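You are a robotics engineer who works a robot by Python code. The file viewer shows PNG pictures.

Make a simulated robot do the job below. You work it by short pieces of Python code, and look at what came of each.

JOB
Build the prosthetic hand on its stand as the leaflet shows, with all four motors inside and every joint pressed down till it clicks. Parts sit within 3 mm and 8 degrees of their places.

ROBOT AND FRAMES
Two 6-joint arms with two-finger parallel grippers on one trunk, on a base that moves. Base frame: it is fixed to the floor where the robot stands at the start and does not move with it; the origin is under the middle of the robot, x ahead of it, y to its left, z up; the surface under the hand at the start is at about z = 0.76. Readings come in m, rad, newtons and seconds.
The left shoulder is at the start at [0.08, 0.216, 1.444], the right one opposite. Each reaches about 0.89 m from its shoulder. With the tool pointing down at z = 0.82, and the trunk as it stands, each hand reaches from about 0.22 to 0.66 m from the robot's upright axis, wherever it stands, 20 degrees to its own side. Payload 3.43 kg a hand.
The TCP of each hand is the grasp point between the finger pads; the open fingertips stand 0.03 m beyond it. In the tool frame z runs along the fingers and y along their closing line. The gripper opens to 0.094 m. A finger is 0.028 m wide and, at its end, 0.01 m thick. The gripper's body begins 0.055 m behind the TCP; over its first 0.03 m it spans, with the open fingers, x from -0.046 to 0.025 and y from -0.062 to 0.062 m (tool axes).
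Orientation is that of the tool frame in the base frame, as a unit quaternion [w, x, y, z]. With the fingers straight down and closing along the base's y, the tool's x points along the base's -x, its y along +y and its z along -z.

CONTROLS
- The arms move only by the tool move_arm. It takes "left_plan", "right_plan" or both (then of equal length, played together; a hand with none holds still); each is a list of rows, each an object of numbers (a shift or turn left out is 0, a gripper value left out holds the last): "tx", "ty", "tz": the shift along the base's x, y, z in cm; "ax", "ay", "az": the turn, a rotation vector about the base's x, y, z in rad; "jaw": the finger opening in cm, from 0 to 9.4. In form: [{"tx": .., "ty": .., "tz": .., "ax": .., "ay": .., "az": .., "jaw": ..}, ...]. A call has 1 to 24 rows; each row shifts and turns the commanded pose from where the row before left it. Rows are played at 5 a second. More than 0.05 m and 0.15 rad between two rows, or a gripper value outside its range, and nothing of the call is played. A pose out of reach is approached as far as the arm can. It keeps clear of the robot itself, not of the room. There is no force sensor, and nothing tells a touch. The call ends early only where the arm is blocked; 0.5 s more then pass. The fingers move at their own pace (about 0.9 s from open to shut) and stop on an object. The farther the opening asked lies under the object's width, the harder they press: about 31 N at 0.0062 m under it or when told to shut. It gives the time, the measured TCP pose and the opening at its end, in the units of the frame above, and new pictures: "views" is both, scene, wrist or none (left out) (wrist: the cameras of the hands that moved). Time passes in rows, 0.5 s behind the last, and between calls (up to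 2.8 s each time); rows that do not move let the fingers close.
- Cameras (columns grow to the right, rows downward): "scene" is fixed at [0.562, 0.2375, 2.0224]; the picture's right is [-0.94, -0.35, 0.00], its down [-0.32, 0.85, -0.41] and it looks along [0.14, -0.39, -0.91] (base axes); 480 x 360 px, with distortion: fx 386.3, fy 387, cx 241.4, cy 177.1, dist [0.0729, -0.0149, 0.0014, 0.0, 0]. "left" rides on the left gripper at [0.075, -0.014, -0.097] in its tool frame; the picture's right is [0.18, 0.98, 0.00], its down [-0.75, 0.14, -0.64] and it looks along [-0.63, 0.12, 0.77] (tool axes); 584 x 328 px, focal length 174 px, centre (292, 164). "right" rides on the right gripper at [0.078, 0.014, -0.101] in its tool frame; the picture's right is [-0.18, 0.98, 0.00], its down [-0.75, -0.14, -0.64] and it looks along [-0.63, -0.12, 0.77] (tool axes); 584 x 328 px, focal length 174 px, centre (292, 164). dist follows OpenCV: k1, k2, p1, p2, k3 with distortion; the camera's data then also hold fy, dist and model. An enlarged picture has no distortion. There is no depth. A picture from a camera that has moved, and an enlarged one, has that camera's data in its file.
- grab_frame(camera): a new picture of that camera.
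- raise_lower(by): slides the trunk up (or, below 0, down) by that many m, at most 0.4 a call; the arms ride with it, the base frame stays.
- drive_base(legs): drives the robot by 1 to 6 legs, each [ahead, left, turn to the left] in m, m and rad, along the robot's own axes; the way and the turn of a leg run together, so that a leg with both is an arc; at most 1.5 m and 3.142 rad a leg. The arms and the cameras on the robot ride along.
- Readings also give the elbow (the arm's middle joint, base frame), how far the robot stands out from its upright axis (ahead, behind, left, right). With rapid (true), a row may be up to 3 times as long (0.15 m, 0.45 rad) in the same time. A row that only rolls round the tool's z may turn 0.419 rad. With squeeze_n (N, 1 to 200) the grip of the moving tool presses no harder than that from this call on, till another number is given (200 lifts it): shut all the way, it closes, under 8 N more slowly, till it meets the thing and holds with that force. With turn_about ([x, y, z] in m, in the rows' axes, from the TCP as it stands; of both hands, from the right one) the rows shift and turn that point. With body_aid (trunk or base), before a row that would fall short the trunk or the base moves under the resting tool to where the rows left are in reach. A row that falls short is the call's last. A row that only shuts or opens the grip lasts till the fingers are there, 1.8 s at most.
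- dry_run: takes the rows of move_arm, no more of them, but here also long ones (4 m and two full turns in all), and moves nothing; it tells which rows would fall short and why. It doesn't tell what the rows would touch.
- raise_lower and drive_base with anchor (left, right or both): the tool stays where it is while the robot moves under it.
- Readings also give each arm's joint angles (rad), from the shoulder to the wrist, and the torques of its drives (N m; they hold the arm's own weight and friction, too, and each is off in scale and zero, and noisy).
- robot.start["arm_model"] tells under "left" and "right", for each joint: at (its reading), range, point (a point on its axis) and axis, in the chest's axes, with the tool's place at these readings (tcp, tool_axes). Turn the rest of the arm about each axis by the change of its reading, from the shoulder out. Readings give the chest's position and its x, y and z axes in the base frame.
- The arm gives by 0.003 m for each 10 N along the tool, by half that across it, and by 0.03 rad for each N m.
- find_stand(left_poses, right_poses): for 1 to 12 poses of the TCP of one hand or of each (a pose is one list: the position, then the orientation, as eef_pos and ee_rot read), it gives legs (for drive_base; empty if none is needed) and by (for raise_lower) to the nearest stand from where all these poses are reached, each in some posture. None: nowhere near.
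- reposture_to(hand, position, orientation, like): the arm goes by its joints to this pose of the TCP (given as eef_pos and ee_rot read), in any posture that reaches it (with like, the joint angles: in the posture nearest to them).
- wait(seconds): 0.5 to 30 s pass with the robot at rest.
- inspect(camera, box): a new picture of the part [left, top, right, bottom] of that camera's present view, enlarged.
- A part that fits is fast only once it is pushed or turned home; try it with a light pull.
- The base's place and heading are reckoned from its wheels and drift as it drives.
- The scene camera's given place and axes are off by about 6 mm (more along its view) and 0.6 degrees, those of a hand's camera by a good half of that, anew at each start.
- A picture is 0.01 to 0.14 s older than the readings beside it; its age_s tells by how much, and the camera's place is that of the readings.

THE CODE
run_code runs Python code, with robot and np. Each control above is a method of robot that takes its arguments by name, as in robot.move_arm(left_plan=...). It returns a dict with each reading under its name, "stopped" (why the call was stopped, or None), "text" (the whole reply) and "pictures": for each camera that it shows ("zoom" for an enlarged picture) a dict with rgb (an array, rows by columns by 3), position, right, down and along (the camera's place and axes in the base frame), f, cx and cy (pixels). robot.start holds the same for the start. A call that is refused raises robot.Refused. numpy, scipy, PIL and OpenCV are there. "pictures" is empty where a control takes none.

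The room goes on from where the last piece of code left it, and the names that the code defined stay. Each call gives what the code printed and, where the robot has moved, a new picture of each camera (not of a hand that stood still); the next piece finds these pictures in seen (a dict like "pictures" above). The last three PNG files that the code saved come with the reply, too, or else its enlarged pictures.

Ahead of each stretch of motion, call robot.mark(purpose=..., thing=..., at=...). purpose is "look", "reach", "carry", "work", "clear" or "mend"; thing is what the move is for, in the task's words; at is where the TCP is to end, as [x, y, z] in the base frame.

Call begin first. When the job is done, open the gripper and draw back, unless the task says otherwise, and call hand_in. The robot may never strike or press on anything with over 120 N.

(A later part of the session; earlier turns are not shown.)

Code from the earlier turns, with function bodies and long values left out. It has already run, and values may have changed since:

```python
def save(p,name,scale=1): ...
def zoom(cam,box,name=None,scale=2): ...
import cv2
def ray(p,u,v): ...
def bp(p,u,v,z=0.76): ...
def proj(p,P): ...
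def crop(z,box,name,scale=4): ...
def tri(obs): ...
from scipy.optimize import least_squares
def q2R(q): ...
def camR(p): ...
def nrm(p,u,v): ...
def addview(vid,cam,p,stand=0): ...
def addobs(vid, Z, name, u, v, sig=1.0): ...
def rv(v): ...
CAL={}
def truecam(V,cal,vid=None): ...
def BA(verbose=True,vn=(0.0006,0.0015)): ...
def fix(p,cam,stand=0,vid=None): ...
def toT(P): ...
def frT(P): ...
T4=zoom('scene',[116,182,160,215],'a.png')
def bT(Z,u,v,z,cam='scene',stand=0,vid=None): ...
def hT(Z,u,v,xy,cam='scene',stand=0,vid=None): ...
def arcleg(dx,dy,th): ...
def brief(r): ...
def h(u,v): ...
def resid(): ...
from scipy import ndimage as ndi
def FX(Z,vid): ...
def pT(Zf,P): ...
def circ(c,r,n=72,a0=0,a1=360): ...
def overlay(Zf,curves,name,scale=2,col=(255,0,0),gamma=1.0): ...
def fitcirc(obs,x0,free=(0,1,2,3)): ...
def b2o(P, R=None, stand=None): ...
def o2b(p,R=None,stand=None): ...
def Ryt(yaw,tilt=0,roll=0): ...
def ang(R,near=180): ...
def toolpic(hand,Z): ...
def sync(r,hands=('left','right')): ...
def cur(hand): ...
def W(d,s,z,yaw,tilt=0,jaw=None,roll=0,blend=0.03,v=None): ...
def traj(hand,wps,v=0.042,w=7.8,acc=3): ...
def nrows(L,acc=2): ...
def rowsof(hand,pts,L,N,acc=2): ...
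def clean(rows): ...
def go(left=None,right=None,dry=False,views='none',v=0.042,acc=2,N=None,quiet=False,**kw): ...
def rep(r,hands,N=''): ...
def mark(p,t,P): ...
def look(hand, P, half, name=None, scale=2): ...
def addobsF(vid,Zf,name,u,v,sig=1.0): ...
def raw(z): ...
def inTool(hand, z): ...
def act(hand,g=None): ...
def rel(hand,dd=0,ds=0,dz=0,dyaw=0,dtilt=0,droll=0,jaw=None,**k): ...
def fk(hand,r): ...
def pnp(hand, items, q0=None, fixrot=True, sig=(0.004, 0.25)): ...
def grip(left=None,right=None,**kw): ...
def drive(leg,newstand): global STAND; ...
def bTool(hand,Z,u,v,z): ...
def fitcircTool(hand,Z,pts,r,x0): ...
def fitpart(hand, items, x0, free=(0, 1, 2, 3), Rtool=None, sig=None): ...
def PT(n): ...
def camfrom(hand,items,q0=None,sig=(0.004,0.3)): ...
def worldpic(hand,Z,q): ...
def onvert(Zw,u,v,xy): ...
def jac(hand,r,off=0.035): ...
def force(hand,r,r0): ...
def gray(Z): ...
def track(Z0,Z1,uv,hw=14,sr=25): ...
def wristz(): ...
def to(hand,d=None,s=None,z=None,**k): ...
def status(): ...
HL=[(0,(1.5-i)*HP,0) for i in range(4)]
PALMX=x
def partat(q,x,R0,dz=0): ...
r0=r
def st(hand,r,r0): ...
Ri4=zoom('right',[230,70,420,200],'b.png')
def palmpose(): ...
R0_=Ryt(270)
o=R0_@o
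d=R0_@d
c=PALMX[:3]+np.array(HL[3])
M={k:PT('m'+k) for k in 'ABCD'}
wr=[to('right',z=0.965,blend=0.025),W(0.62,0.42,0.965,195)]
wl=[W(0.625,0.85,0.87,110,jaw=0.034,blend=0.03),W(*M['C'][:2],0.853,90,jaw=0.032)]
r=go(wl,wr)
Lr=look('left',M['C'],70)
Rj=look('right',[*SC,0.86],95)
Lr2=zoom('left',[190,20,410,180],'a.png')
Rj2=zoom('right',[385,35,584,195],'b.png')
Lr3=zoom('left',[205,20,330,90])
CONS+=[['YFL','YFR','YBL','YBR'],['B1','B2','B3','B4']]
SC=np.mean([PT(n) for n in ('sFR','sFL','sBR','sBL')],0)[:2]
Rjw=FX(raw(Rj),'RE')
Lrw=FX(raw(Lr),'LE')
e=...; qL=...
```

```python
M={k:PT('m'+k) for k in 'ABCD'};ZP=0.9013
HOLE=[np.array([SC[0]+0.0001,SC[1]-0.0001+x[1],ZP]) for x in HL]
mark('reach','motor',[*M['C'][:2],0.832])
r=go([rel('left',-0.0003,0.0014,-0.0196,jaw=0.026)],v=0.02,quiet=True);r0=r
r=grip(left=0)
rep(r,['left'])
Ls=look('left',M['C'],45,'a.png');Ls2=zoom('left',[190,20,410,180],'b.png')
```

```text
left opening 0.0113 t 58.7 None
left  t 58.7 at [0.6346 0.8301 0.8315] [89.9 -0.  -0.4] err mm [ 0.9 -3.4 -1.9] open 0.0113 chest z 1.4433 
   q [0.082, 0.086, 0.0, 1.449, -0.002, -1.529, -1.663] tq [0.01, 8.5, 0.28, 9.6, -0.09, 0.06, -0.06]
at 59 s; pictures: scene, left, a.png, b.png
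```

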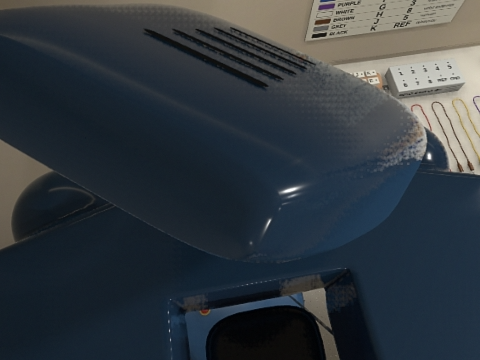

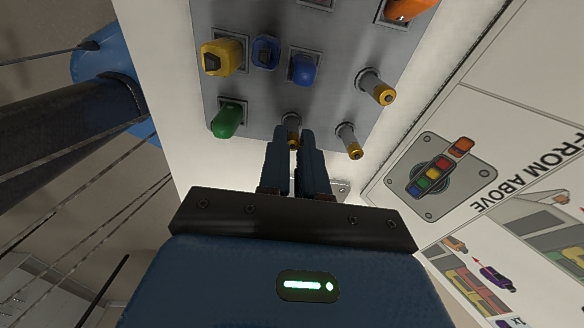

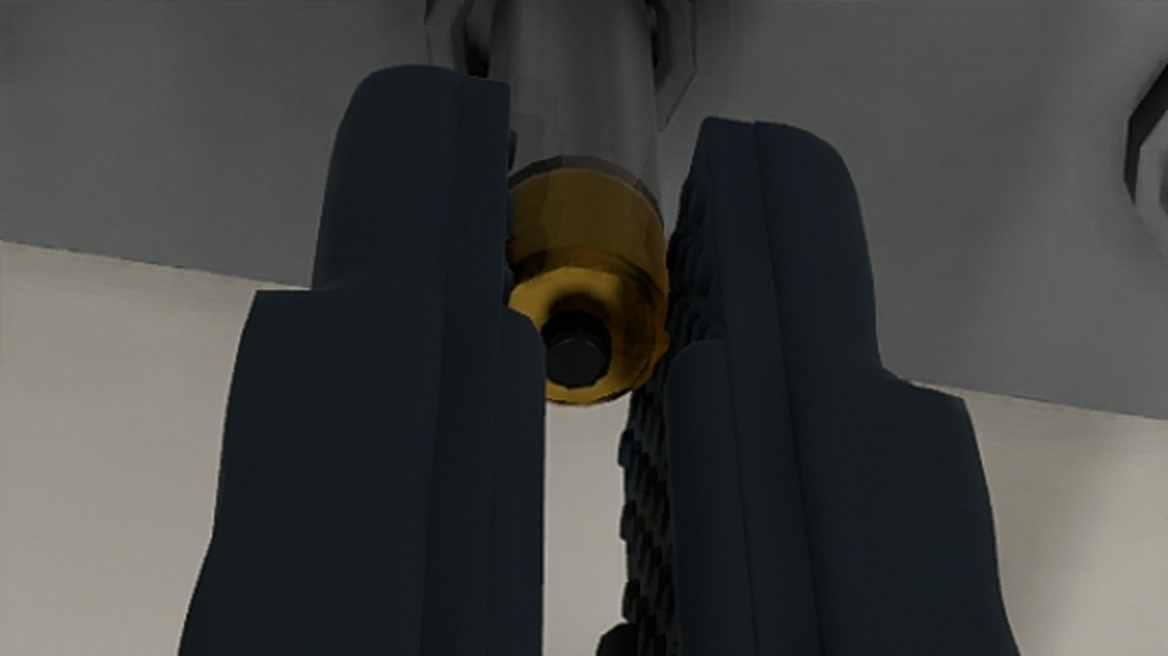

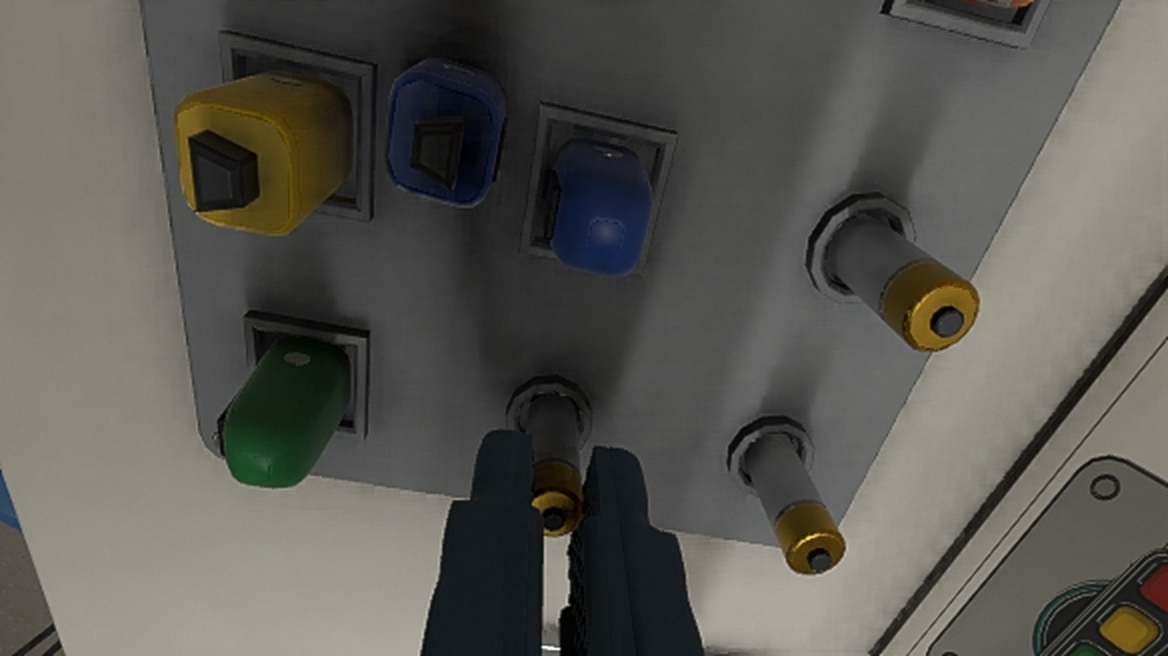

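```python
BL=np.array([-0.0003,0.0020,0.0014])   # commanded minus true, left arm
def Wb(P,z,yaw=90,**k): return W(P[0]+BL[0],P[1]+BL[1],z+BL[2],yaw,**k)
mark('carry','motor',[*HOLE[3][:2],0.977])
wl=[to('left',z=0.90,blend=0.03),W(0.668,0.79,0.985,90,blend=0.03),Wb(HOLE[3],0.988,blend=0.008),Wb(HOLE[3],0.977)]
go(wl,dry=True)
r=go(wl)
def hover(P,hl=60,hr=45,curves=[]):
    a=look('left',P,hl);b=look('right',P,hr);overlay(a,curves,'a.png',gamma=0.75);overlay(b,curves,'b.png',gamma=0.75);return a,b
a,b=hover(HOLE[3]+[0,0.012,0.008],60,50)
```

```text
10 rows; every row is in reach
left 10 t 61.2 at [0.684  0.6525 0.9745] [89.9 -0.  -0.4] err mm [ 0.4 -2.6 -3.9] open 0.0113 chest z 1.4433 
   q [-0.33, 0.302, 0.0, 1.609, -0.003, -1.908, -1.251] tq [0.39, 10.92, 0.28, 9.89, -0.09, -0.01, 0.03]
at 61 s; pictures: scene, left, a.png, b.png
```

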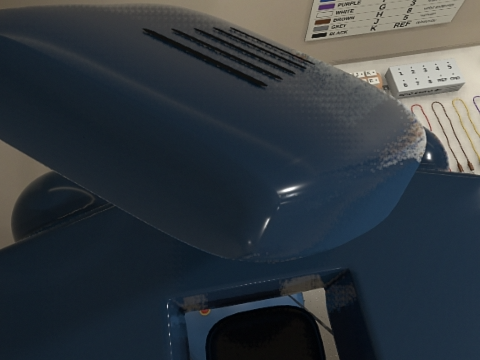

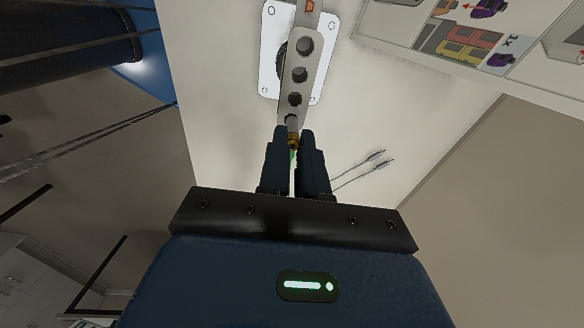

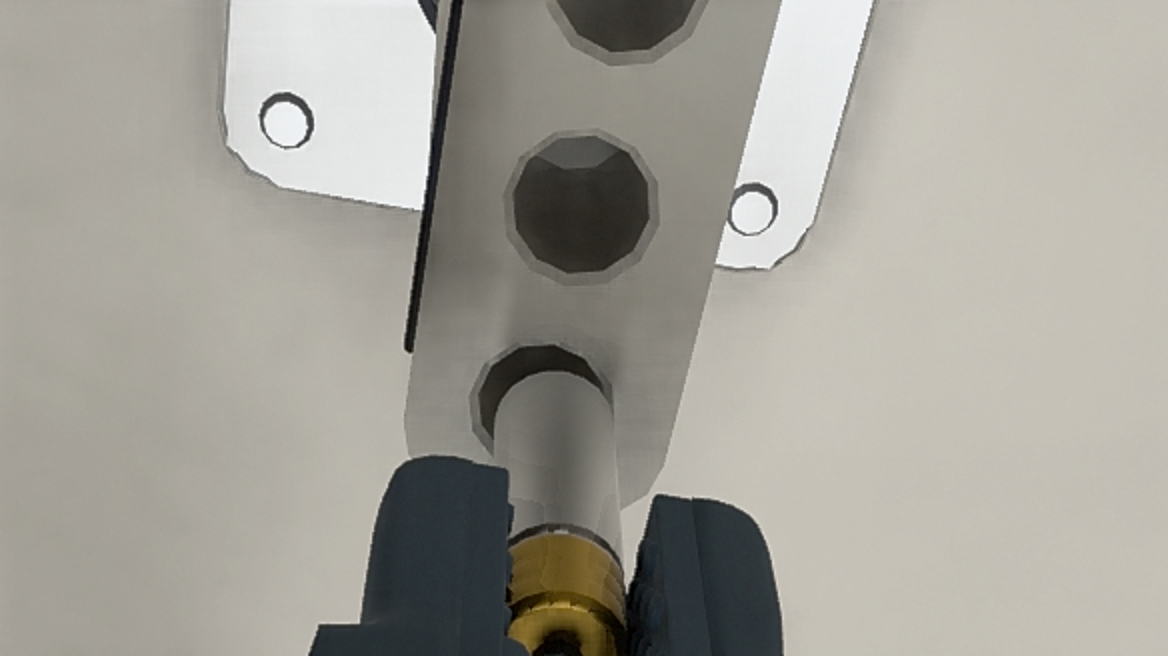

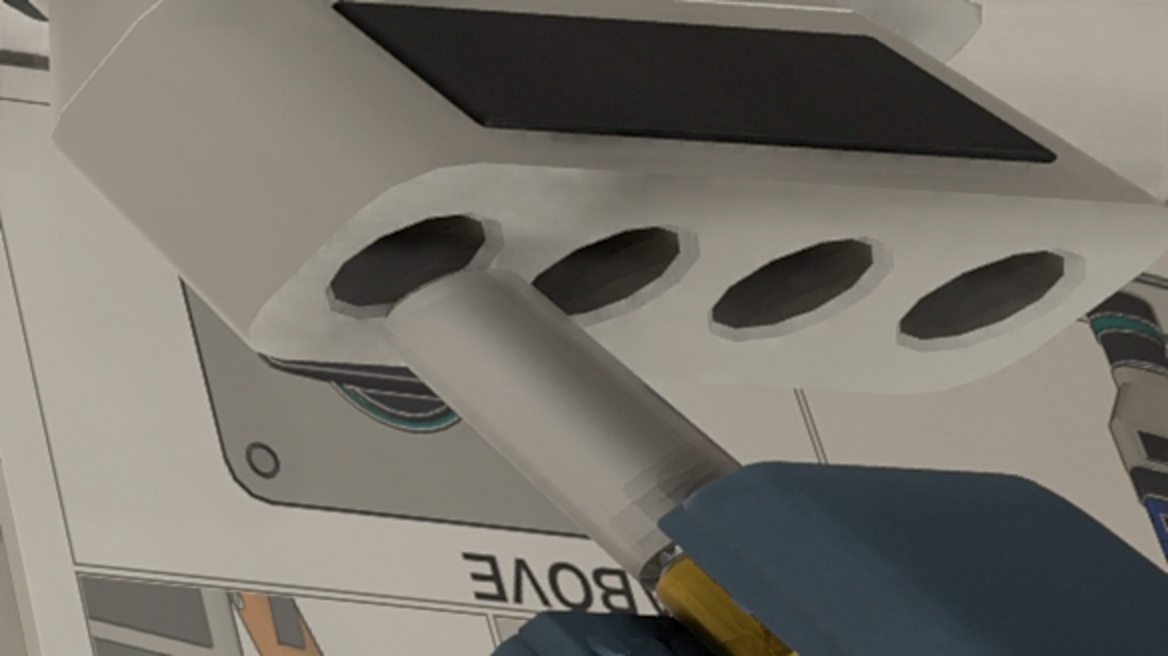

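```python
def reg(hand,Z,items,sig=(0.003,0.2)):
    q,e=pnp(hand,[(z if z is not None else Z,P,u,v) for z,P,u,v in items],act(hand,Z['raw']) if 'raw' in Z else act(hand),sig=sig); return q,e,worldpic(hand,Z,q)
ql,e,aw=reg('left',a,[(None,HOLE[2],582,207),(None,HOLE[3],541,405),(None,PT('sFR'),287,124),(None,PT('sBR'),752,212)]);print(ql,e)
qr,e,bw=reg('right',b,[(None,HOLE[i],*p) for i,p in enumerate([(990,301),(800,288),(609,276),(415,266)])]);print(qr,e)
X,e=tri([(aw,*h(553,425)),(bw,*h(456,301))]);X=toT(X);print('foot',X,e,np.round((X-HOLE[3])*1000,1),'foot-tcp',X-ql[:3])
overlay(aw,[circ(X,0.0064,36),circ(HOLE[3],0.0079,36),circ(X+[0,0,0.035],0.0064,36)],'a.png',gamma=.75);overlay(bw,[circ(X,0.0064,36),circ(HOLE[3],0.0079,36),circ(X+[0,0,0.035],0.0064,36)],'b.png',gamma=.75);
```

```text
[ 0.6849  0.6537  0.9748 89.9796 -0.2225 -0.1241] 0.7
[  0.6214   0.4166   0.9654 194.8227   0.5077   0.0044] 0.6
foot [0.6847 0.6536 0.9064] [0.4, 0.4] [0.7 0.6 5.1] foot-tcp [-0.0002 -0.0001 -0.0684]
at 61 s; pictures: a.png, b.png
```

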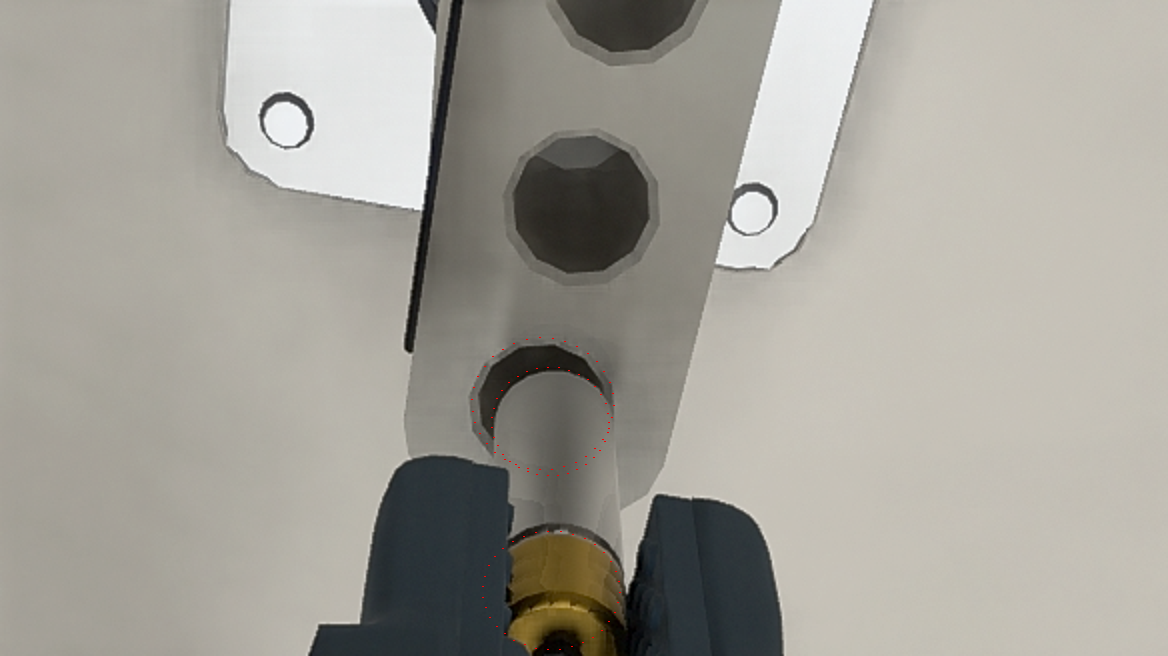

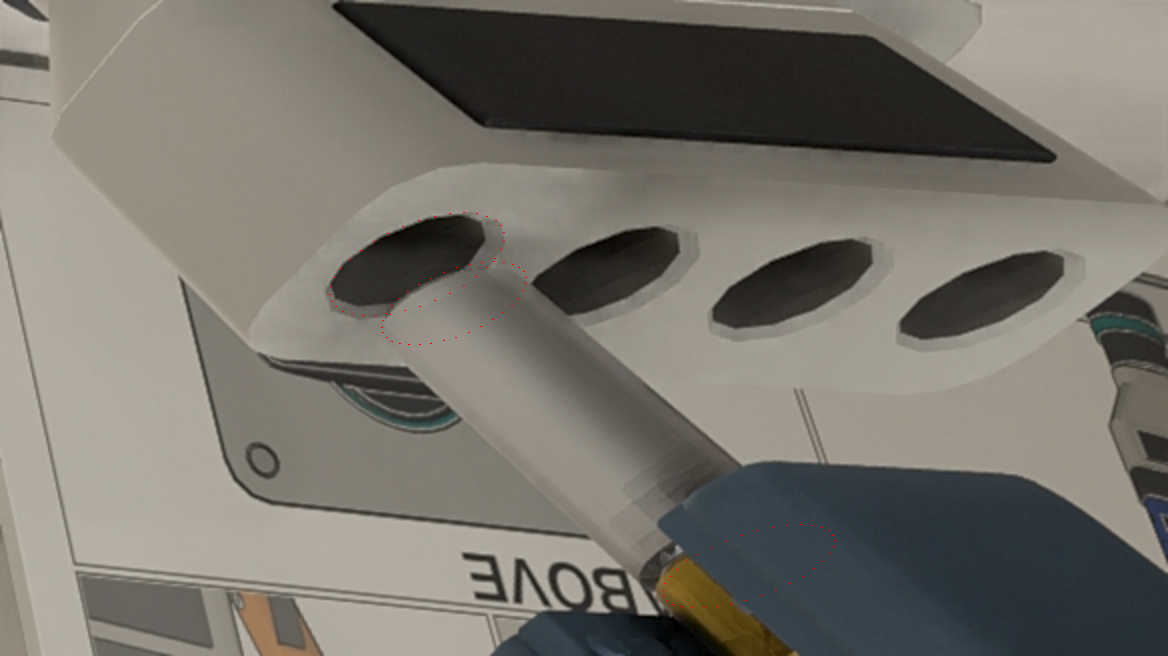

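```python
r0=r
mark('carry','motor',[*HOLE[3][:2],0.936])
r=go([rel('left',-0.0008,-0.0005,-0.003,blend=0.001),rel('left',-0.0008,-0.0005,-0.011)],v=0.008,acc=1,quiet=True);F=st('left',r,r0)
if F[2]<4:
    r=go([rel('left',dz=-0.028)],v=0.012,acc=1,quiet=True);F=st('left',r,r0)
b2=look('right',HOLE[3]+[0,0.012,0.008],50,'a.png')
```

```text
cmd [0.6828 0.6546 0.9674] read [0.682  0.6503 0.9641] F [-0.5 -0.4  0.6] open 0.0113 [0.24, 11.52, 0.64, 9.32, -0.29, 0.03, 0.0]
cmd [0.6828 0.6546 0.9394] read [0.6822 0.6516 0.9378] F [-0.4 -0.2  0.7] open 0.0113 [0.42, 11.37, 0.54, 9.33, -0.19, 0.02, 0.0]
at 63 s; pictures: scene, left, a.png
```

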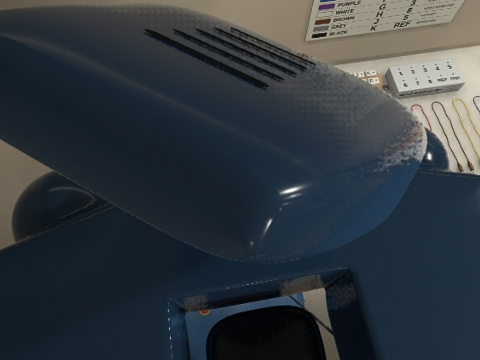

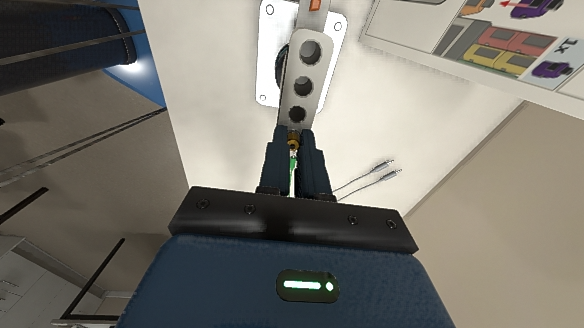

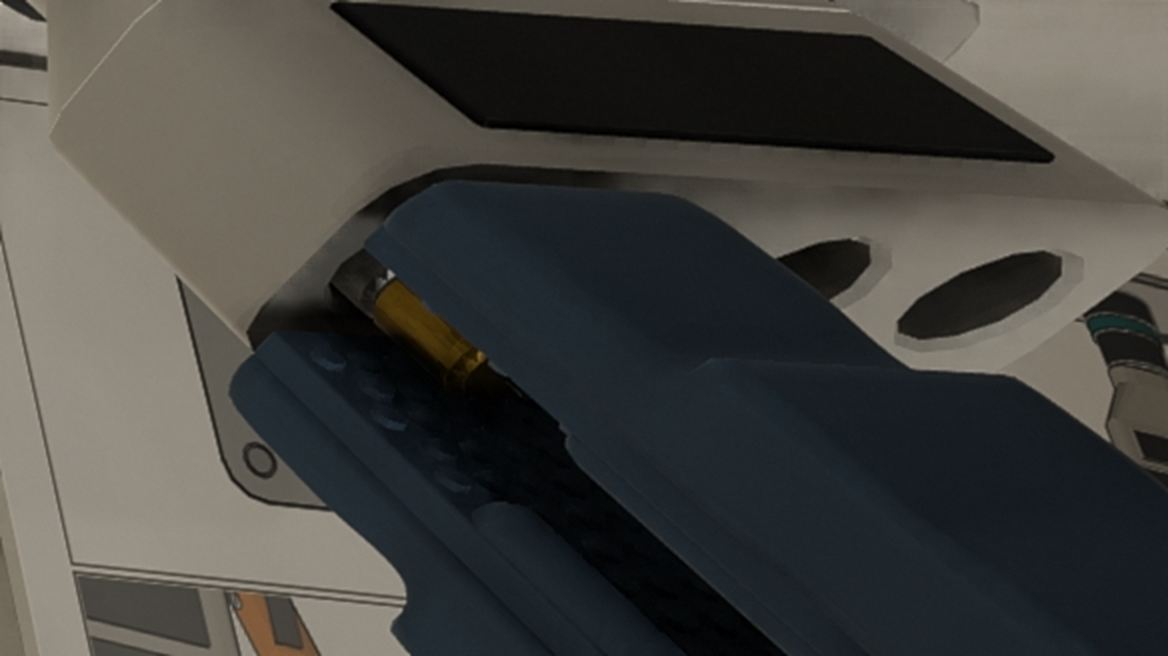

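```python
r=go([rel('left',dz=-0.0075)],v=0.008,acc=1,quiet=True);F=st('left',r,r0)
a,b=hover(HOLE[3]+[0,0.02,0.004],70,50)
```

```text
cmd [0.6828 0.6546 0.9319] read [0.6823 0.6514 0.9366] F [-1.7  1.2 12.5] open 0.0113 [-0.23, 7.63, 0.08, 5.49, -0.02, 0.38, -0.02]
at 64 s; pictures: scene, a.png, b.png
```

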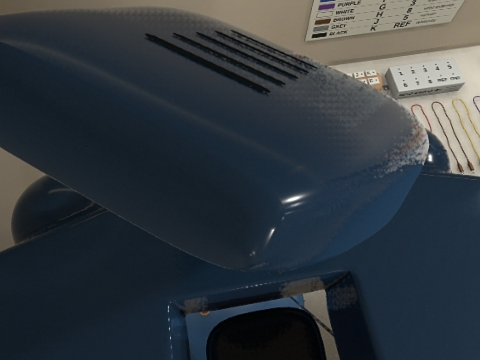

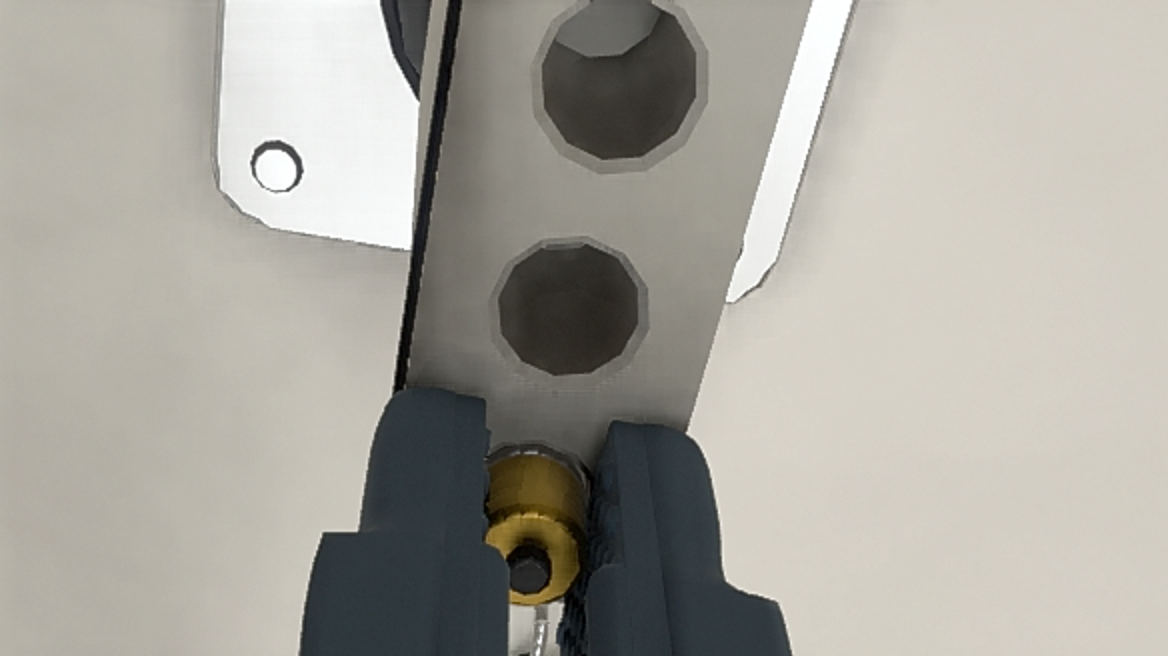

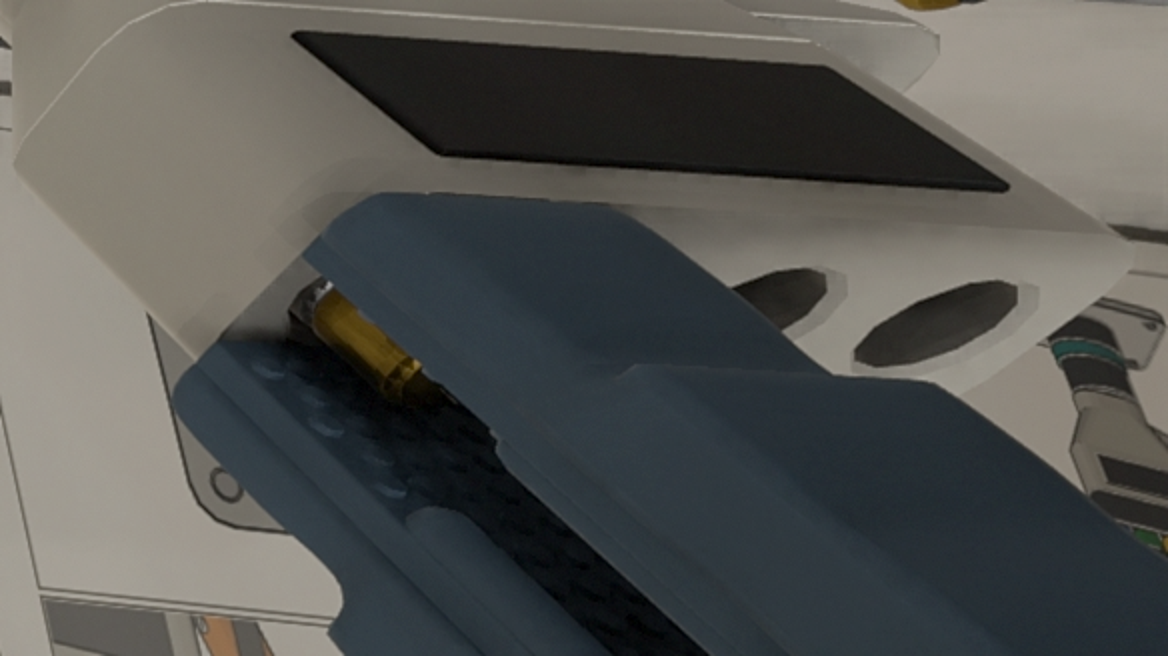

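```python
def findmotor(Z,zrel,guess=(0,0),yaw=90):
    # cap centre relative to the TCP (bench axes), from the far half of the gold outline
    hsv=cv2.cvtColor(np.asarray(Z['rgb']).astype('uint8'),cv2.COLOR_RGB2HSV)
    m=((hsv[...,0]>10)&(hsv[...,0]<30)&(hsv[...,1]>120)&(hsv[...,2]>25)).astype('uint8');m=ndi.binary_fill_holes(cv2.morphologyEx(m,cv2.MORPH_CLOSE,np.ones((5,5))))
    lab,n=ndi.label(m);Zt=inTool('left',Z);R=Ryt(yaw);g=proj(Zt,R.T@np.array([*guess,zrel]))
    cs=ndi.center_of_mass(m,lab,range(1,n+1));ar=ndi.sum(m,lab,range(1,n+1));k=np.argmin([np.hypot(c[1]-g[0],c[0]-g[1])+(1e4 if a_<300 else 0) for c,a_ in zip(cs,ar)])+1
    cnt=max(cv2.findContours((lab==k).astype('uint8'),cv2.RETR_EXTERNAL,cv2.CHAIN_APPROX_NONE)[0],key=len)[:,0]+0.5
    P=np.array([(R@bp(Zt,u,v,-(zrel-0.0006)))[:2] for u,v in cnt]);far=P[P[:,1]<P[:,1].min()+0.0055]
    s=least_squares(lambda x:np.linalg.norm(far-x,axis=1)-0.0063,[far[:,0].mean(),far[:,1].min()+0.0063],loss='soft_l1',f_scale=.0003,x_scale=.001);return s.x
print('check on first motor',findmotor(Lr,0.8089-0.8516),M['C'][:2]-qL[:2])
mark('work','motor',[*HOLE[3][:2],0.936])
r=go([rel('left',-0.0006,0,-0.005)],v=0.006,acc=1,quiet=True);F=st('left',r,r0)
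def letgo(zc_up,jaw,dd=0.0006):
    r=go([rel('left',dd,0,zc_up)],v=0.006,acc=1,quiet=True); grip(left=jaw)
mark('clear','motor',[*HOLE[3][:2],0.96])
letgo(0.0105,0.024)
def tomotor(k):
    mark('reach','motor',[*M[k][:2],0.85])
    wl=[to('left',z=0.962,blend=0.012),W(0.686,0.80,0.955,90,jaw=0.03,blend=0.03)]+([W(0.66,M[k][1]-0.05,0.89,90,blend=0.03)] if k=='D' else [])+[Wb(M[k],0.885,blend=0.015),Wb(M[k],0.85)]
    r=go(wl);Z=look('left',M[k],70,'a.png');z=(act('left',Z['raw'])[2]+cur('left')[2]-BL[2])/2
    x=findmotor(Z,0.8089-z);print('motor rel',np.round(x*1000,1),'z',z);return x,z
x,z=tomotor('A')
b=look('right',HOLE[2]+[0,0,0.008],50,'b.png')
```

```text
check on first motor [-0.0003  0.0014] [-0.0002  0.0014]
cmd [0.6822 0.6546 0.9269] read [0.6822 0.6513 0.9343] F [-1.6 -0.1 22.1] open 0.0114 [0.5, 4.45, 0.57, 1.4, -0.24, 0.14, -0.03]
left opening 0.0231 t 66.2 None
left 9 t 68.5 at [0.6929 0.8285 0.852 ] [89.8 -0.1 -0.2] err mm [-0.6 -5.   0.6] open 0.0295 chest z 1.4428 
   q [0.066, 0.251, 0.0, 1.297, -0.002, -1.545, -1.649] tq [-0.02, 11.02, 0.42, 9.3, -0.17, 0.1, 0.03]
motor rel [0.3 2. ] z 0.851253415436174
at 68 s; pictures: scene, left, a.png, b.png
```

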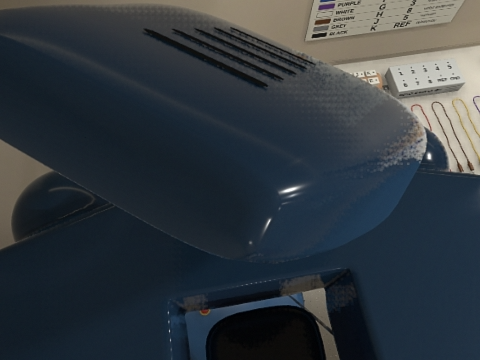

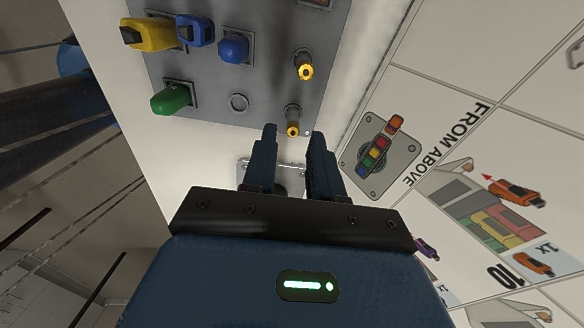

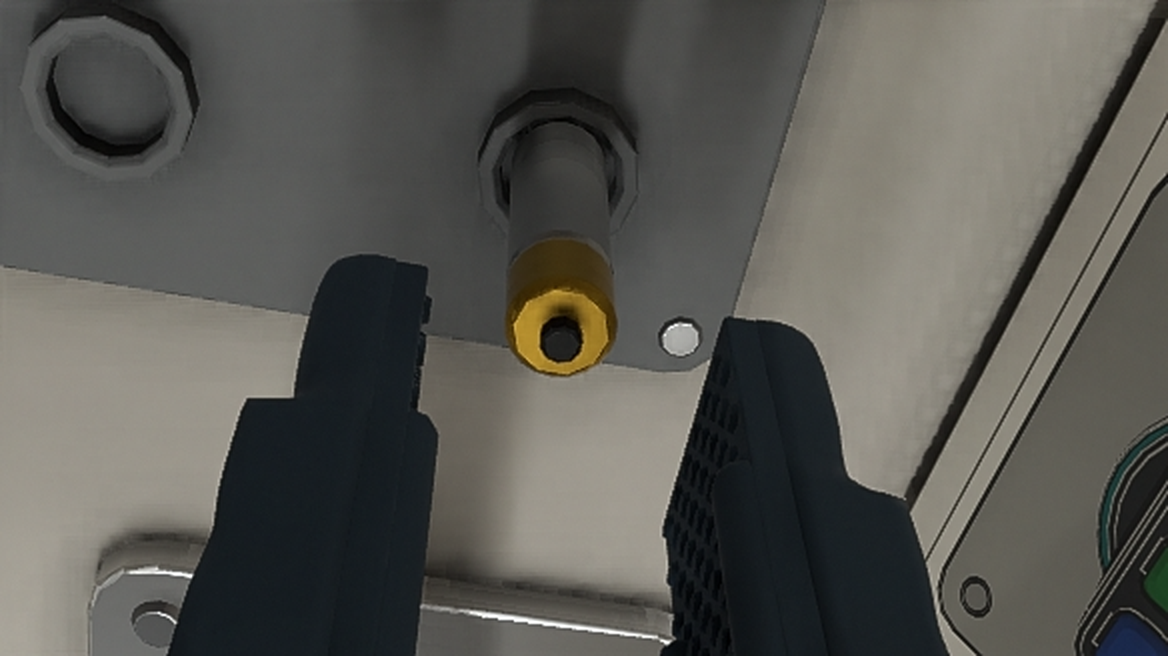

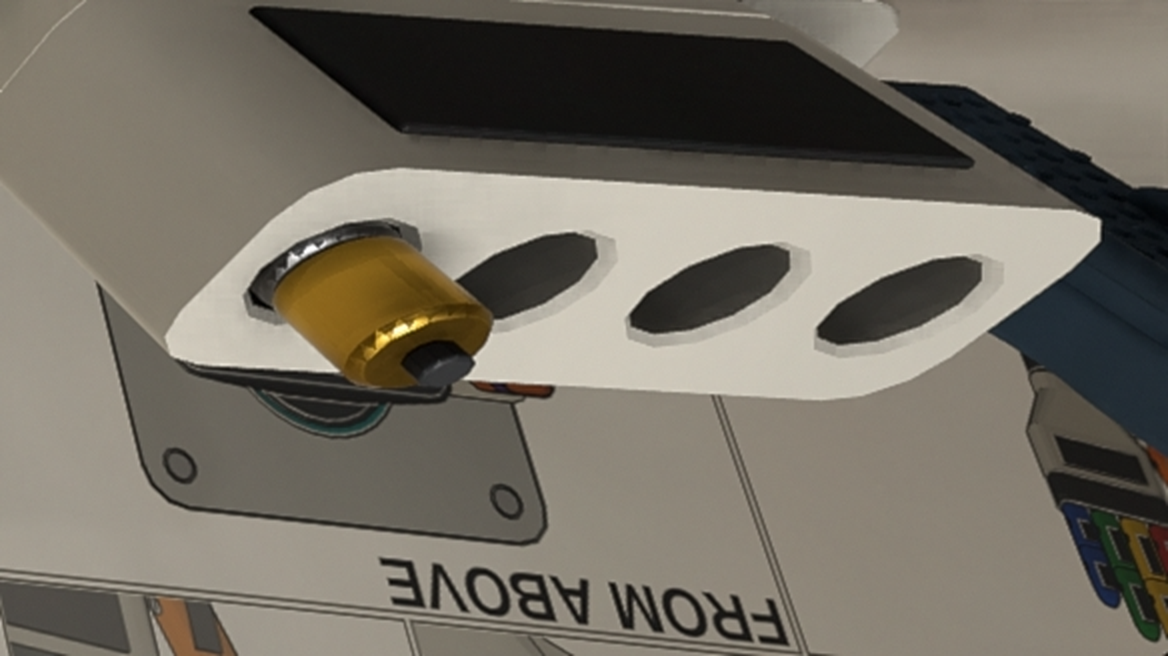

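```python
BH=np.array([-0.0013,0.0014,0.0034])
def pickmotor(k,x,z,i):
    mark('reach','motor',[*M[k][:2],0.83])
    go([rel('left',x[0],x[1],0.830-z,jaw=0.025)],v=0.02,quiet=True);grip(left=0)
    P=HOLE[i]+BH;mark('carry','motor',[*HOLE[i][:2],0.973])
    mid=[W(0.665,0.90,0.96,90,blend=0.05)] if k=='D' else []
    wl=[to('left',z=0.90,blend=0.03)]+mid+[W(0.68,0.79,0.985,90,blend=0.03),W(P[0],P[1],0.986,90,blend=0.008),W(P[0],P[1],0.973+BH[2],90)]
    r=go(wl);a,b=hover(HOLE[i]+[0,0.006,0.008],60,50);return r,a,b
r,a,b=pickmotor('A',x,z,2)
```

```text
left opening 0.0118 t 70.4 None
left 9 t 72.7 at [0.6815 0.6724 0.976 ] [89.8 -0.1 -0.2] err mm [-1.1 -4.4 -0.4] open 0.0113 chest z 1.4428 
   q [-0.288, 0.284, 0.0, 1.642, -0.003, -1.922, -1.297] tq [-0.34, 11.31, 0.47, 9.9, -0.02, 0.09, -0.01]
at 73 s; pictures: scene, left, a.png, b.png
```

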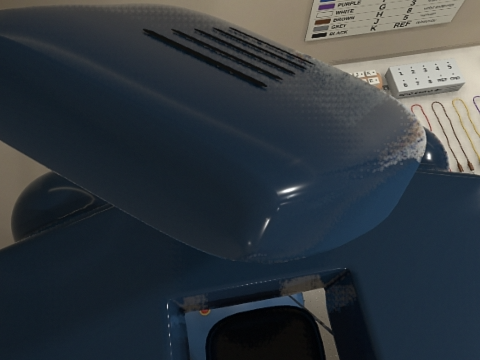

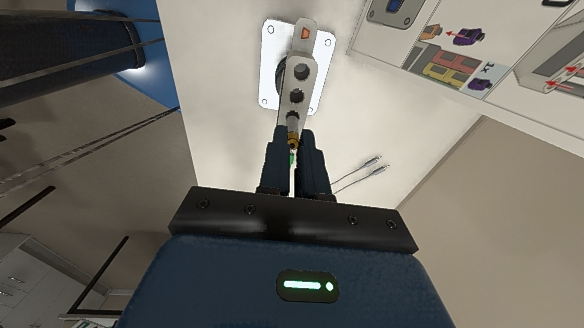

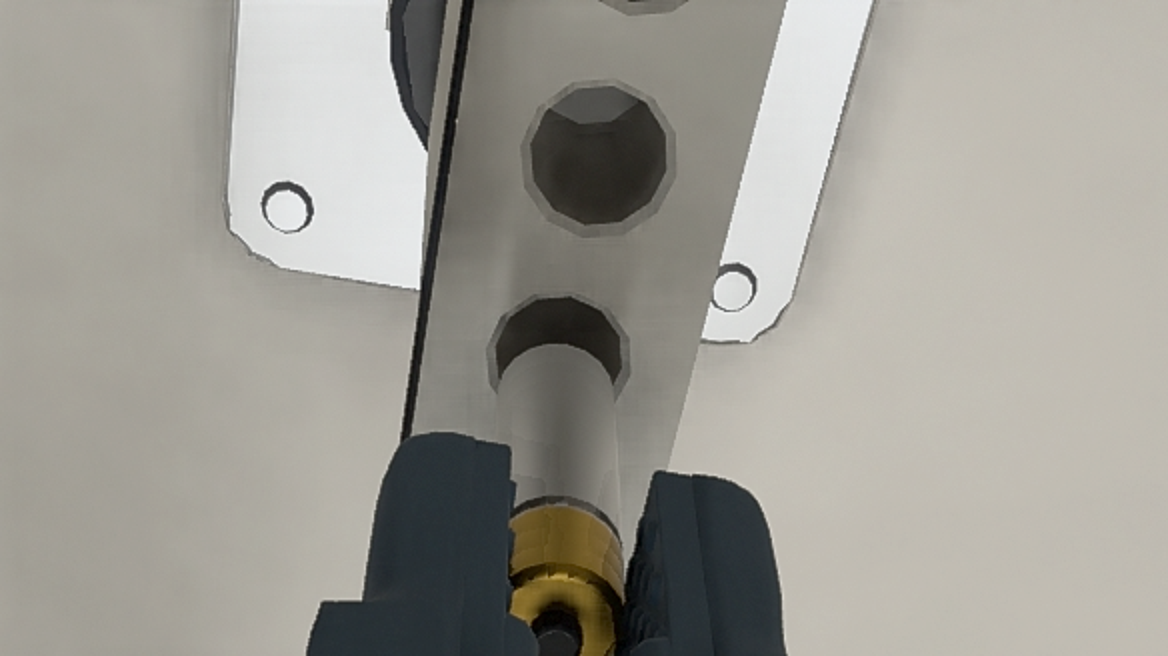

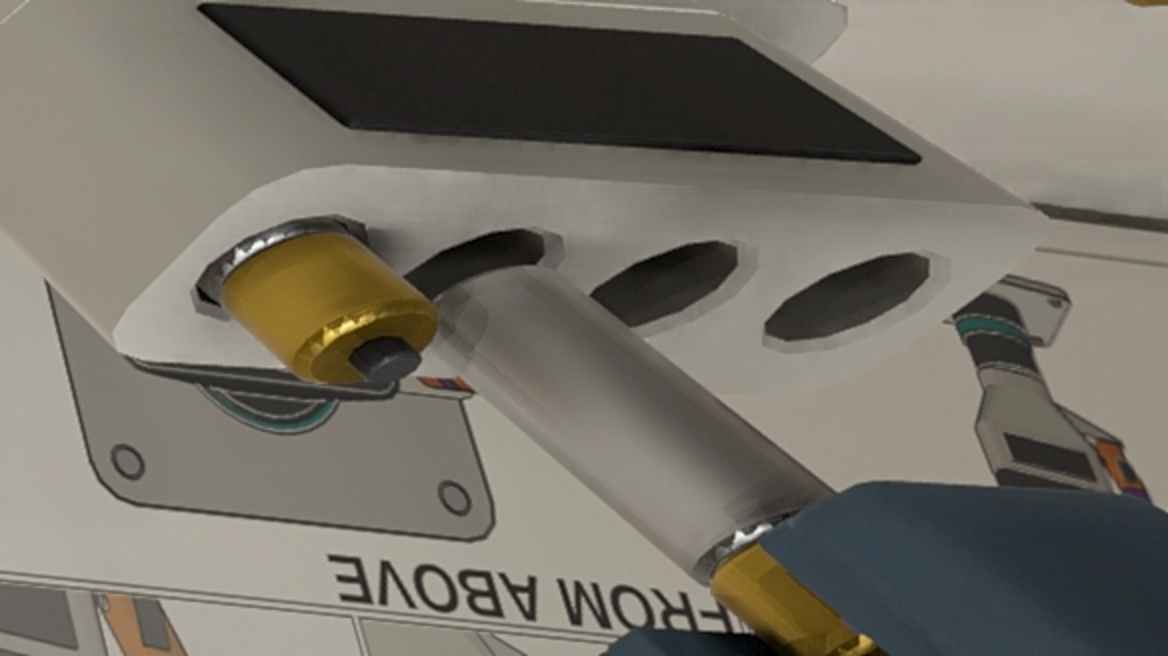

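```python
def motoroff(i,a,b,la,fa,rb,fb):
    ql,e1,aw=reg('left',a,[(None,P,*p) for P,p in la]);qr,e2,bw=reg('right',b,[(None,P,*p) for P,p in rb])
    X,e=tri([(aw,*h(*fa)),(bw,*h(*fb))]);X=toT(X);print('tool',ql,e1,e2,'foot off',np.round((X-HOLE[i])*1000,1),e,'foot-tcp',X-ql[:3]);return X-HOLE[i]
def seatmotor(i,off,r0):
    mark('carry','motor',[*HOLE[i][:2],0.934]);dd,ds=-off[0]*.9,-off[1]*.9
    r=go([rel('left',dd,ds,-0.003,blend=0.001),rel('left',dd,ds,-off[2]-0.006)],v=0.008,acc=1,quiet=True);F=st('left',r,r0)
    if F[2]>4: print('RESISTS');return False
    mark('work','motor',[*HOLE[i][:2],0.934])
    r=go([rel('left',dz=-0.026,v=0.014,blend=0.002),rel('left',-0.0008,0,-0.0395,v=0.007)],acc=1,quiet=True);F=st('left',r,r0);return True
off=motoroff(2,a,b,[(HOLE[1],(599,158)),(HOLE[2],(558,358)),(PT('sFR'),(287,210)),(PT('sBR'),(733,290))],(556,398),[(HOLE[0],(857,302)),(HOLE[1],(668,289))],(491,297))
if np.abs(off[:2]).max()<0.003: ok=seatmotor(2,off,r)
```

```text
tool [ 0.6836  0.6737  0.9762 89.8647 -0.1924 -0.1344] 0.5 0.5 foot off [-0.3 -2.6  3.9] [0.5, 0.5] foot-tcp [ 0.0001 -0.0009 -0.071 ]
cmd [0.6829 0.6792 0.9665] read [0.6824 0.6759 0.9659] F [-0.4 -0.4  0. ] open 0.0113 [-0.2, 12.09, 0.69, 9.53, -0.14, 0.11, 0.07]
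cmd [0.6821 0.6792 0.927 ] read [0.6828 0.6762 0.9344] F [-2.3 -0.8 22.6] open 0.0116 [0.11, 4.44, -0.29, 1.76, -0.37, 0.4, 0.04]
at 75 s; pictures: scene, left
```

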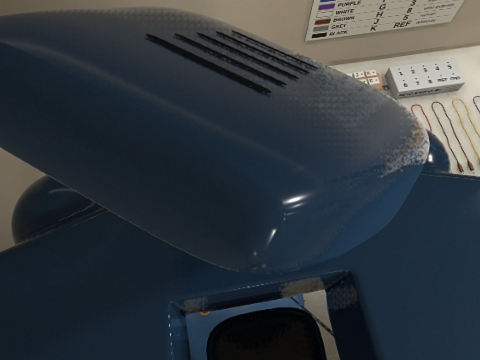

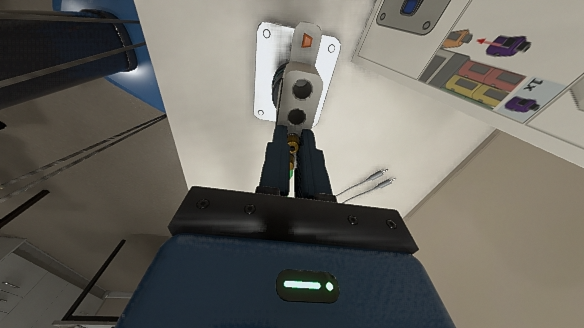

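```python
BH=np.array([-0.0011,0.0035,0.0015]);BL=np.array([-0.0001,0.0035,0.0005])
mark('clear','motor',[*HOLE[2][:2],0.96]);letgo(0.0082,0.024)
x,z=tomotor('B')
if np.abs(x).max()<0.004: r,a,b=pickmotor('B',x,z,1)
```

```text
left opening 0.0234 t 76.4 None
left 9 t 78.9 at [0.6932 0.8871 0.8484] [89.8 -0.1 -0.1] err mm [-0.7 -0.3 -2.1] open 0.0295 chest z 1.4431 
   q [0.195, 0.283, 0.0, 1.237, 0.0, -1.518, -1.78] tq [0.26, 11.96, 0.52, 8.99, -0.08, 0.12, -0.03]
motor rel [ 0.  -4.5] z 0.8488394123408388
at 79 s; pictures: scene, left, a.png
```

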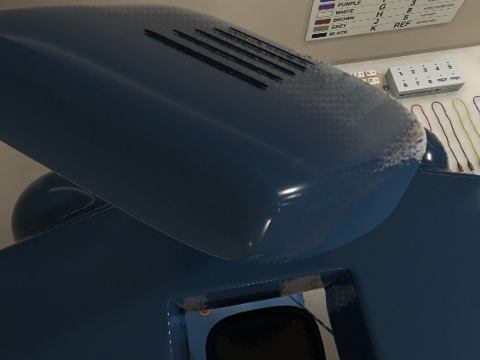

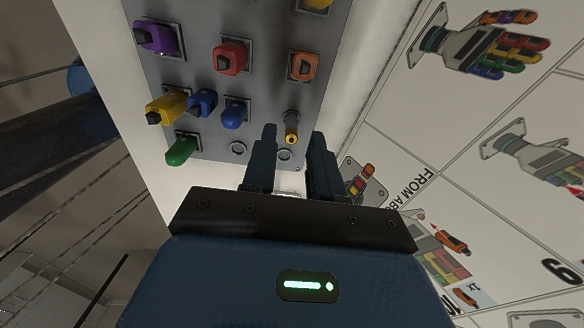

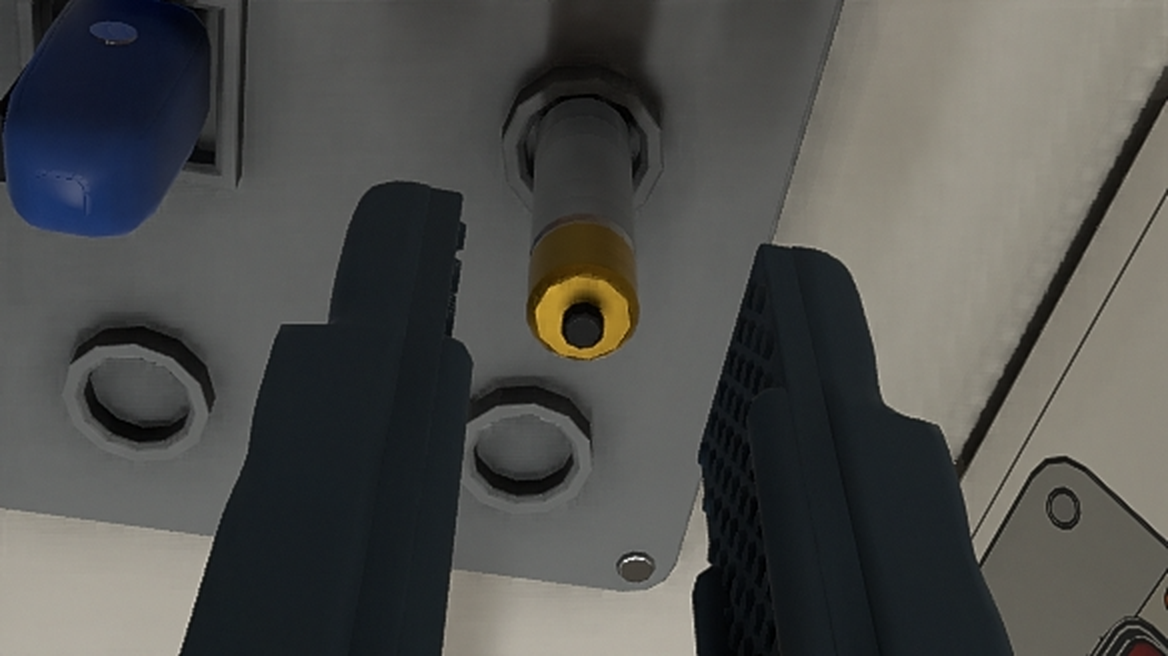

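```python
KB=dict(g=robot.grab_frame(camera='left')['pictures']['left'],z1=zoom('left',[125,10,265,130]),z2=zoom('left',[200,30,330,103]),z3=look('left',M['B'],70))
r,a,b=pickmotor('B',x*0.85,z,1)
```

```text
left opening 0.0116 t 80.3 None
left 9 t 82.6 at [0.682  0.6984 0.9713] [90.3  0.  -0.1] err mm [-0.8 -3.  -3.2] open 0.0115 chest z 1.4426 
   q [-0.23, 0.265, 0.0, 1.656, -0.002, -1.92, -1.347] tq [0.22, 11.15, 0.45, 10.0, -0.03, 0.02, -0.05]
at 83 s; pictures: scene, left, a.png, b.png
```

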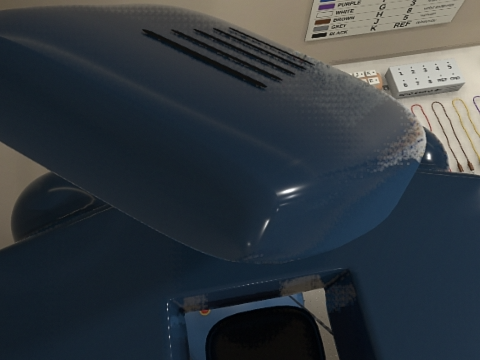

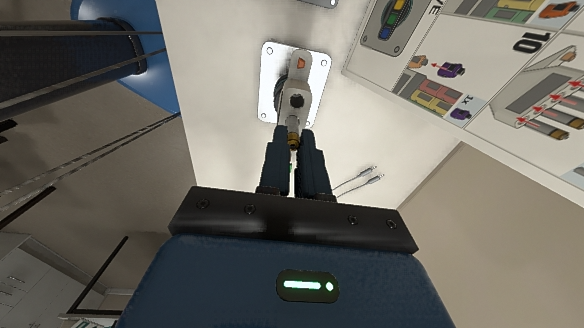

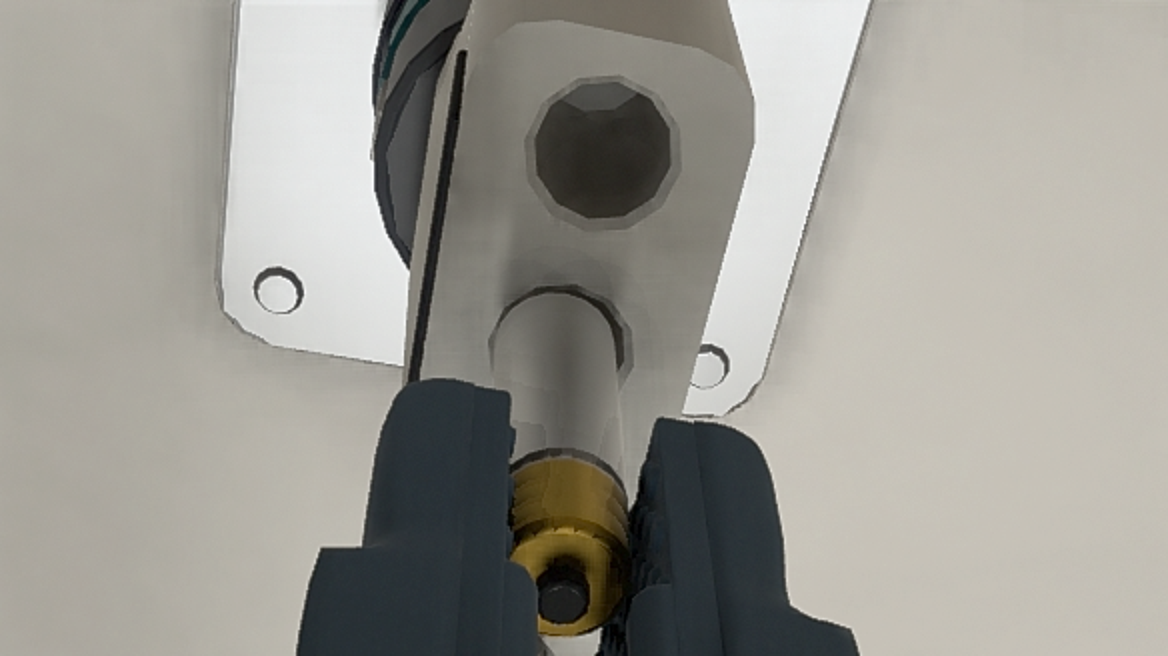

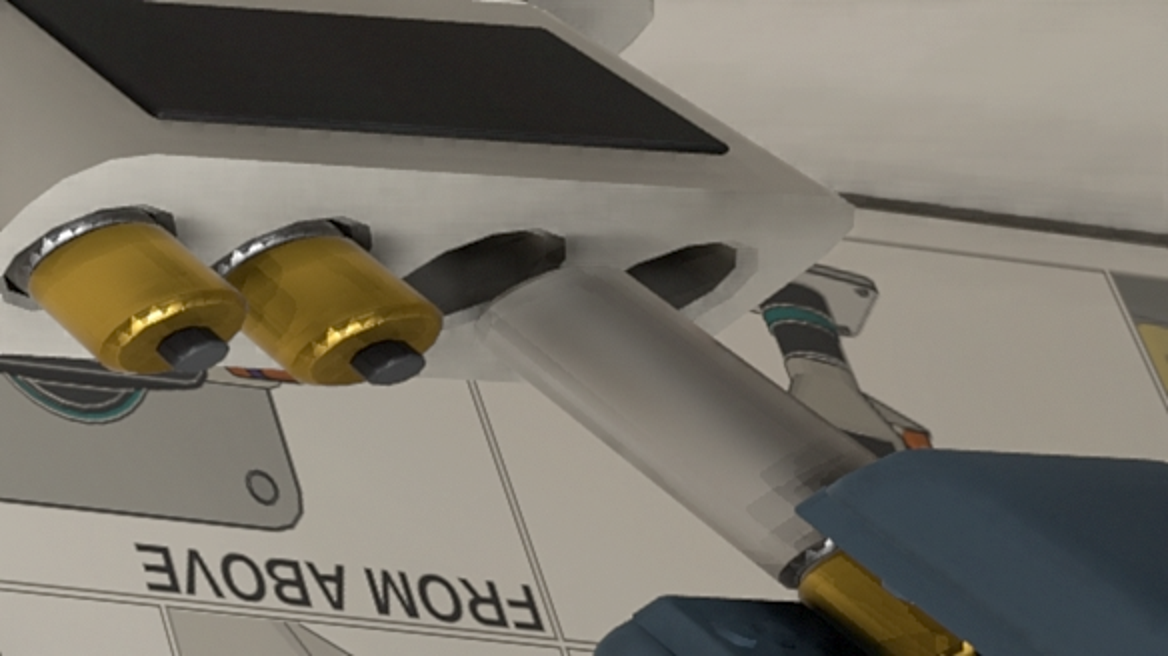

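```python
def ond(Zw,u,v,d0):
    o,d=ray(Zw,*h(u,v));o=toT(o);d=toT(d);return o+d*(d0-o[0])/d[0]
PAD=[ond(bw,*p,0.6682) for p in [(1055,158),(484,125),(876,36)]];print(PAD)
off=motoroff(1,a,b,[(HOLE[0],(604,154)),(HOLE[1],(561,350)),(PT('sFR'),(278,293)),(PT('sBR'),(707,370))],(556,347),list(zip(PAD,[(727,151),(158,118),(546,27)])),(549,296))
if np.abs(off[:2]).max()<0.003: ok=seatmotor(1,off,r)
```

```text
[array([0.6682, 0.7185, 0.8954]), array([0.6682, 0.6529, 0.8959]), array([0.6682, 0.7199, 0.8737])]
tool [ 0.6828  0.6997  0.9721 90.3105 -0.093  -0.0359] 0.6 0.6 foot off [-1.6  2.6  4.3] [0.5, 0.5] foot-tcp [-0.0005  0.0009 -0.0665]
cmd [0.6843 0.699  0.9642] read [0.6838 0.6958 0.9628] F [-2.  -1.7  1.3] open 0.0116 [0.85, 11.86, 0.54, 9.59, -0.57, 0.37, -0.12]
cmd [0.6835 0.699  0.9247] read [0.6833 0.6954 0.9348] F [-4.9  1.7 28.6] open 0.0116 [-0.27, 4.29, 0.07, 0.02, 0.05, 1.06, 0.06]
at 85 s; pictures: scene, left
```

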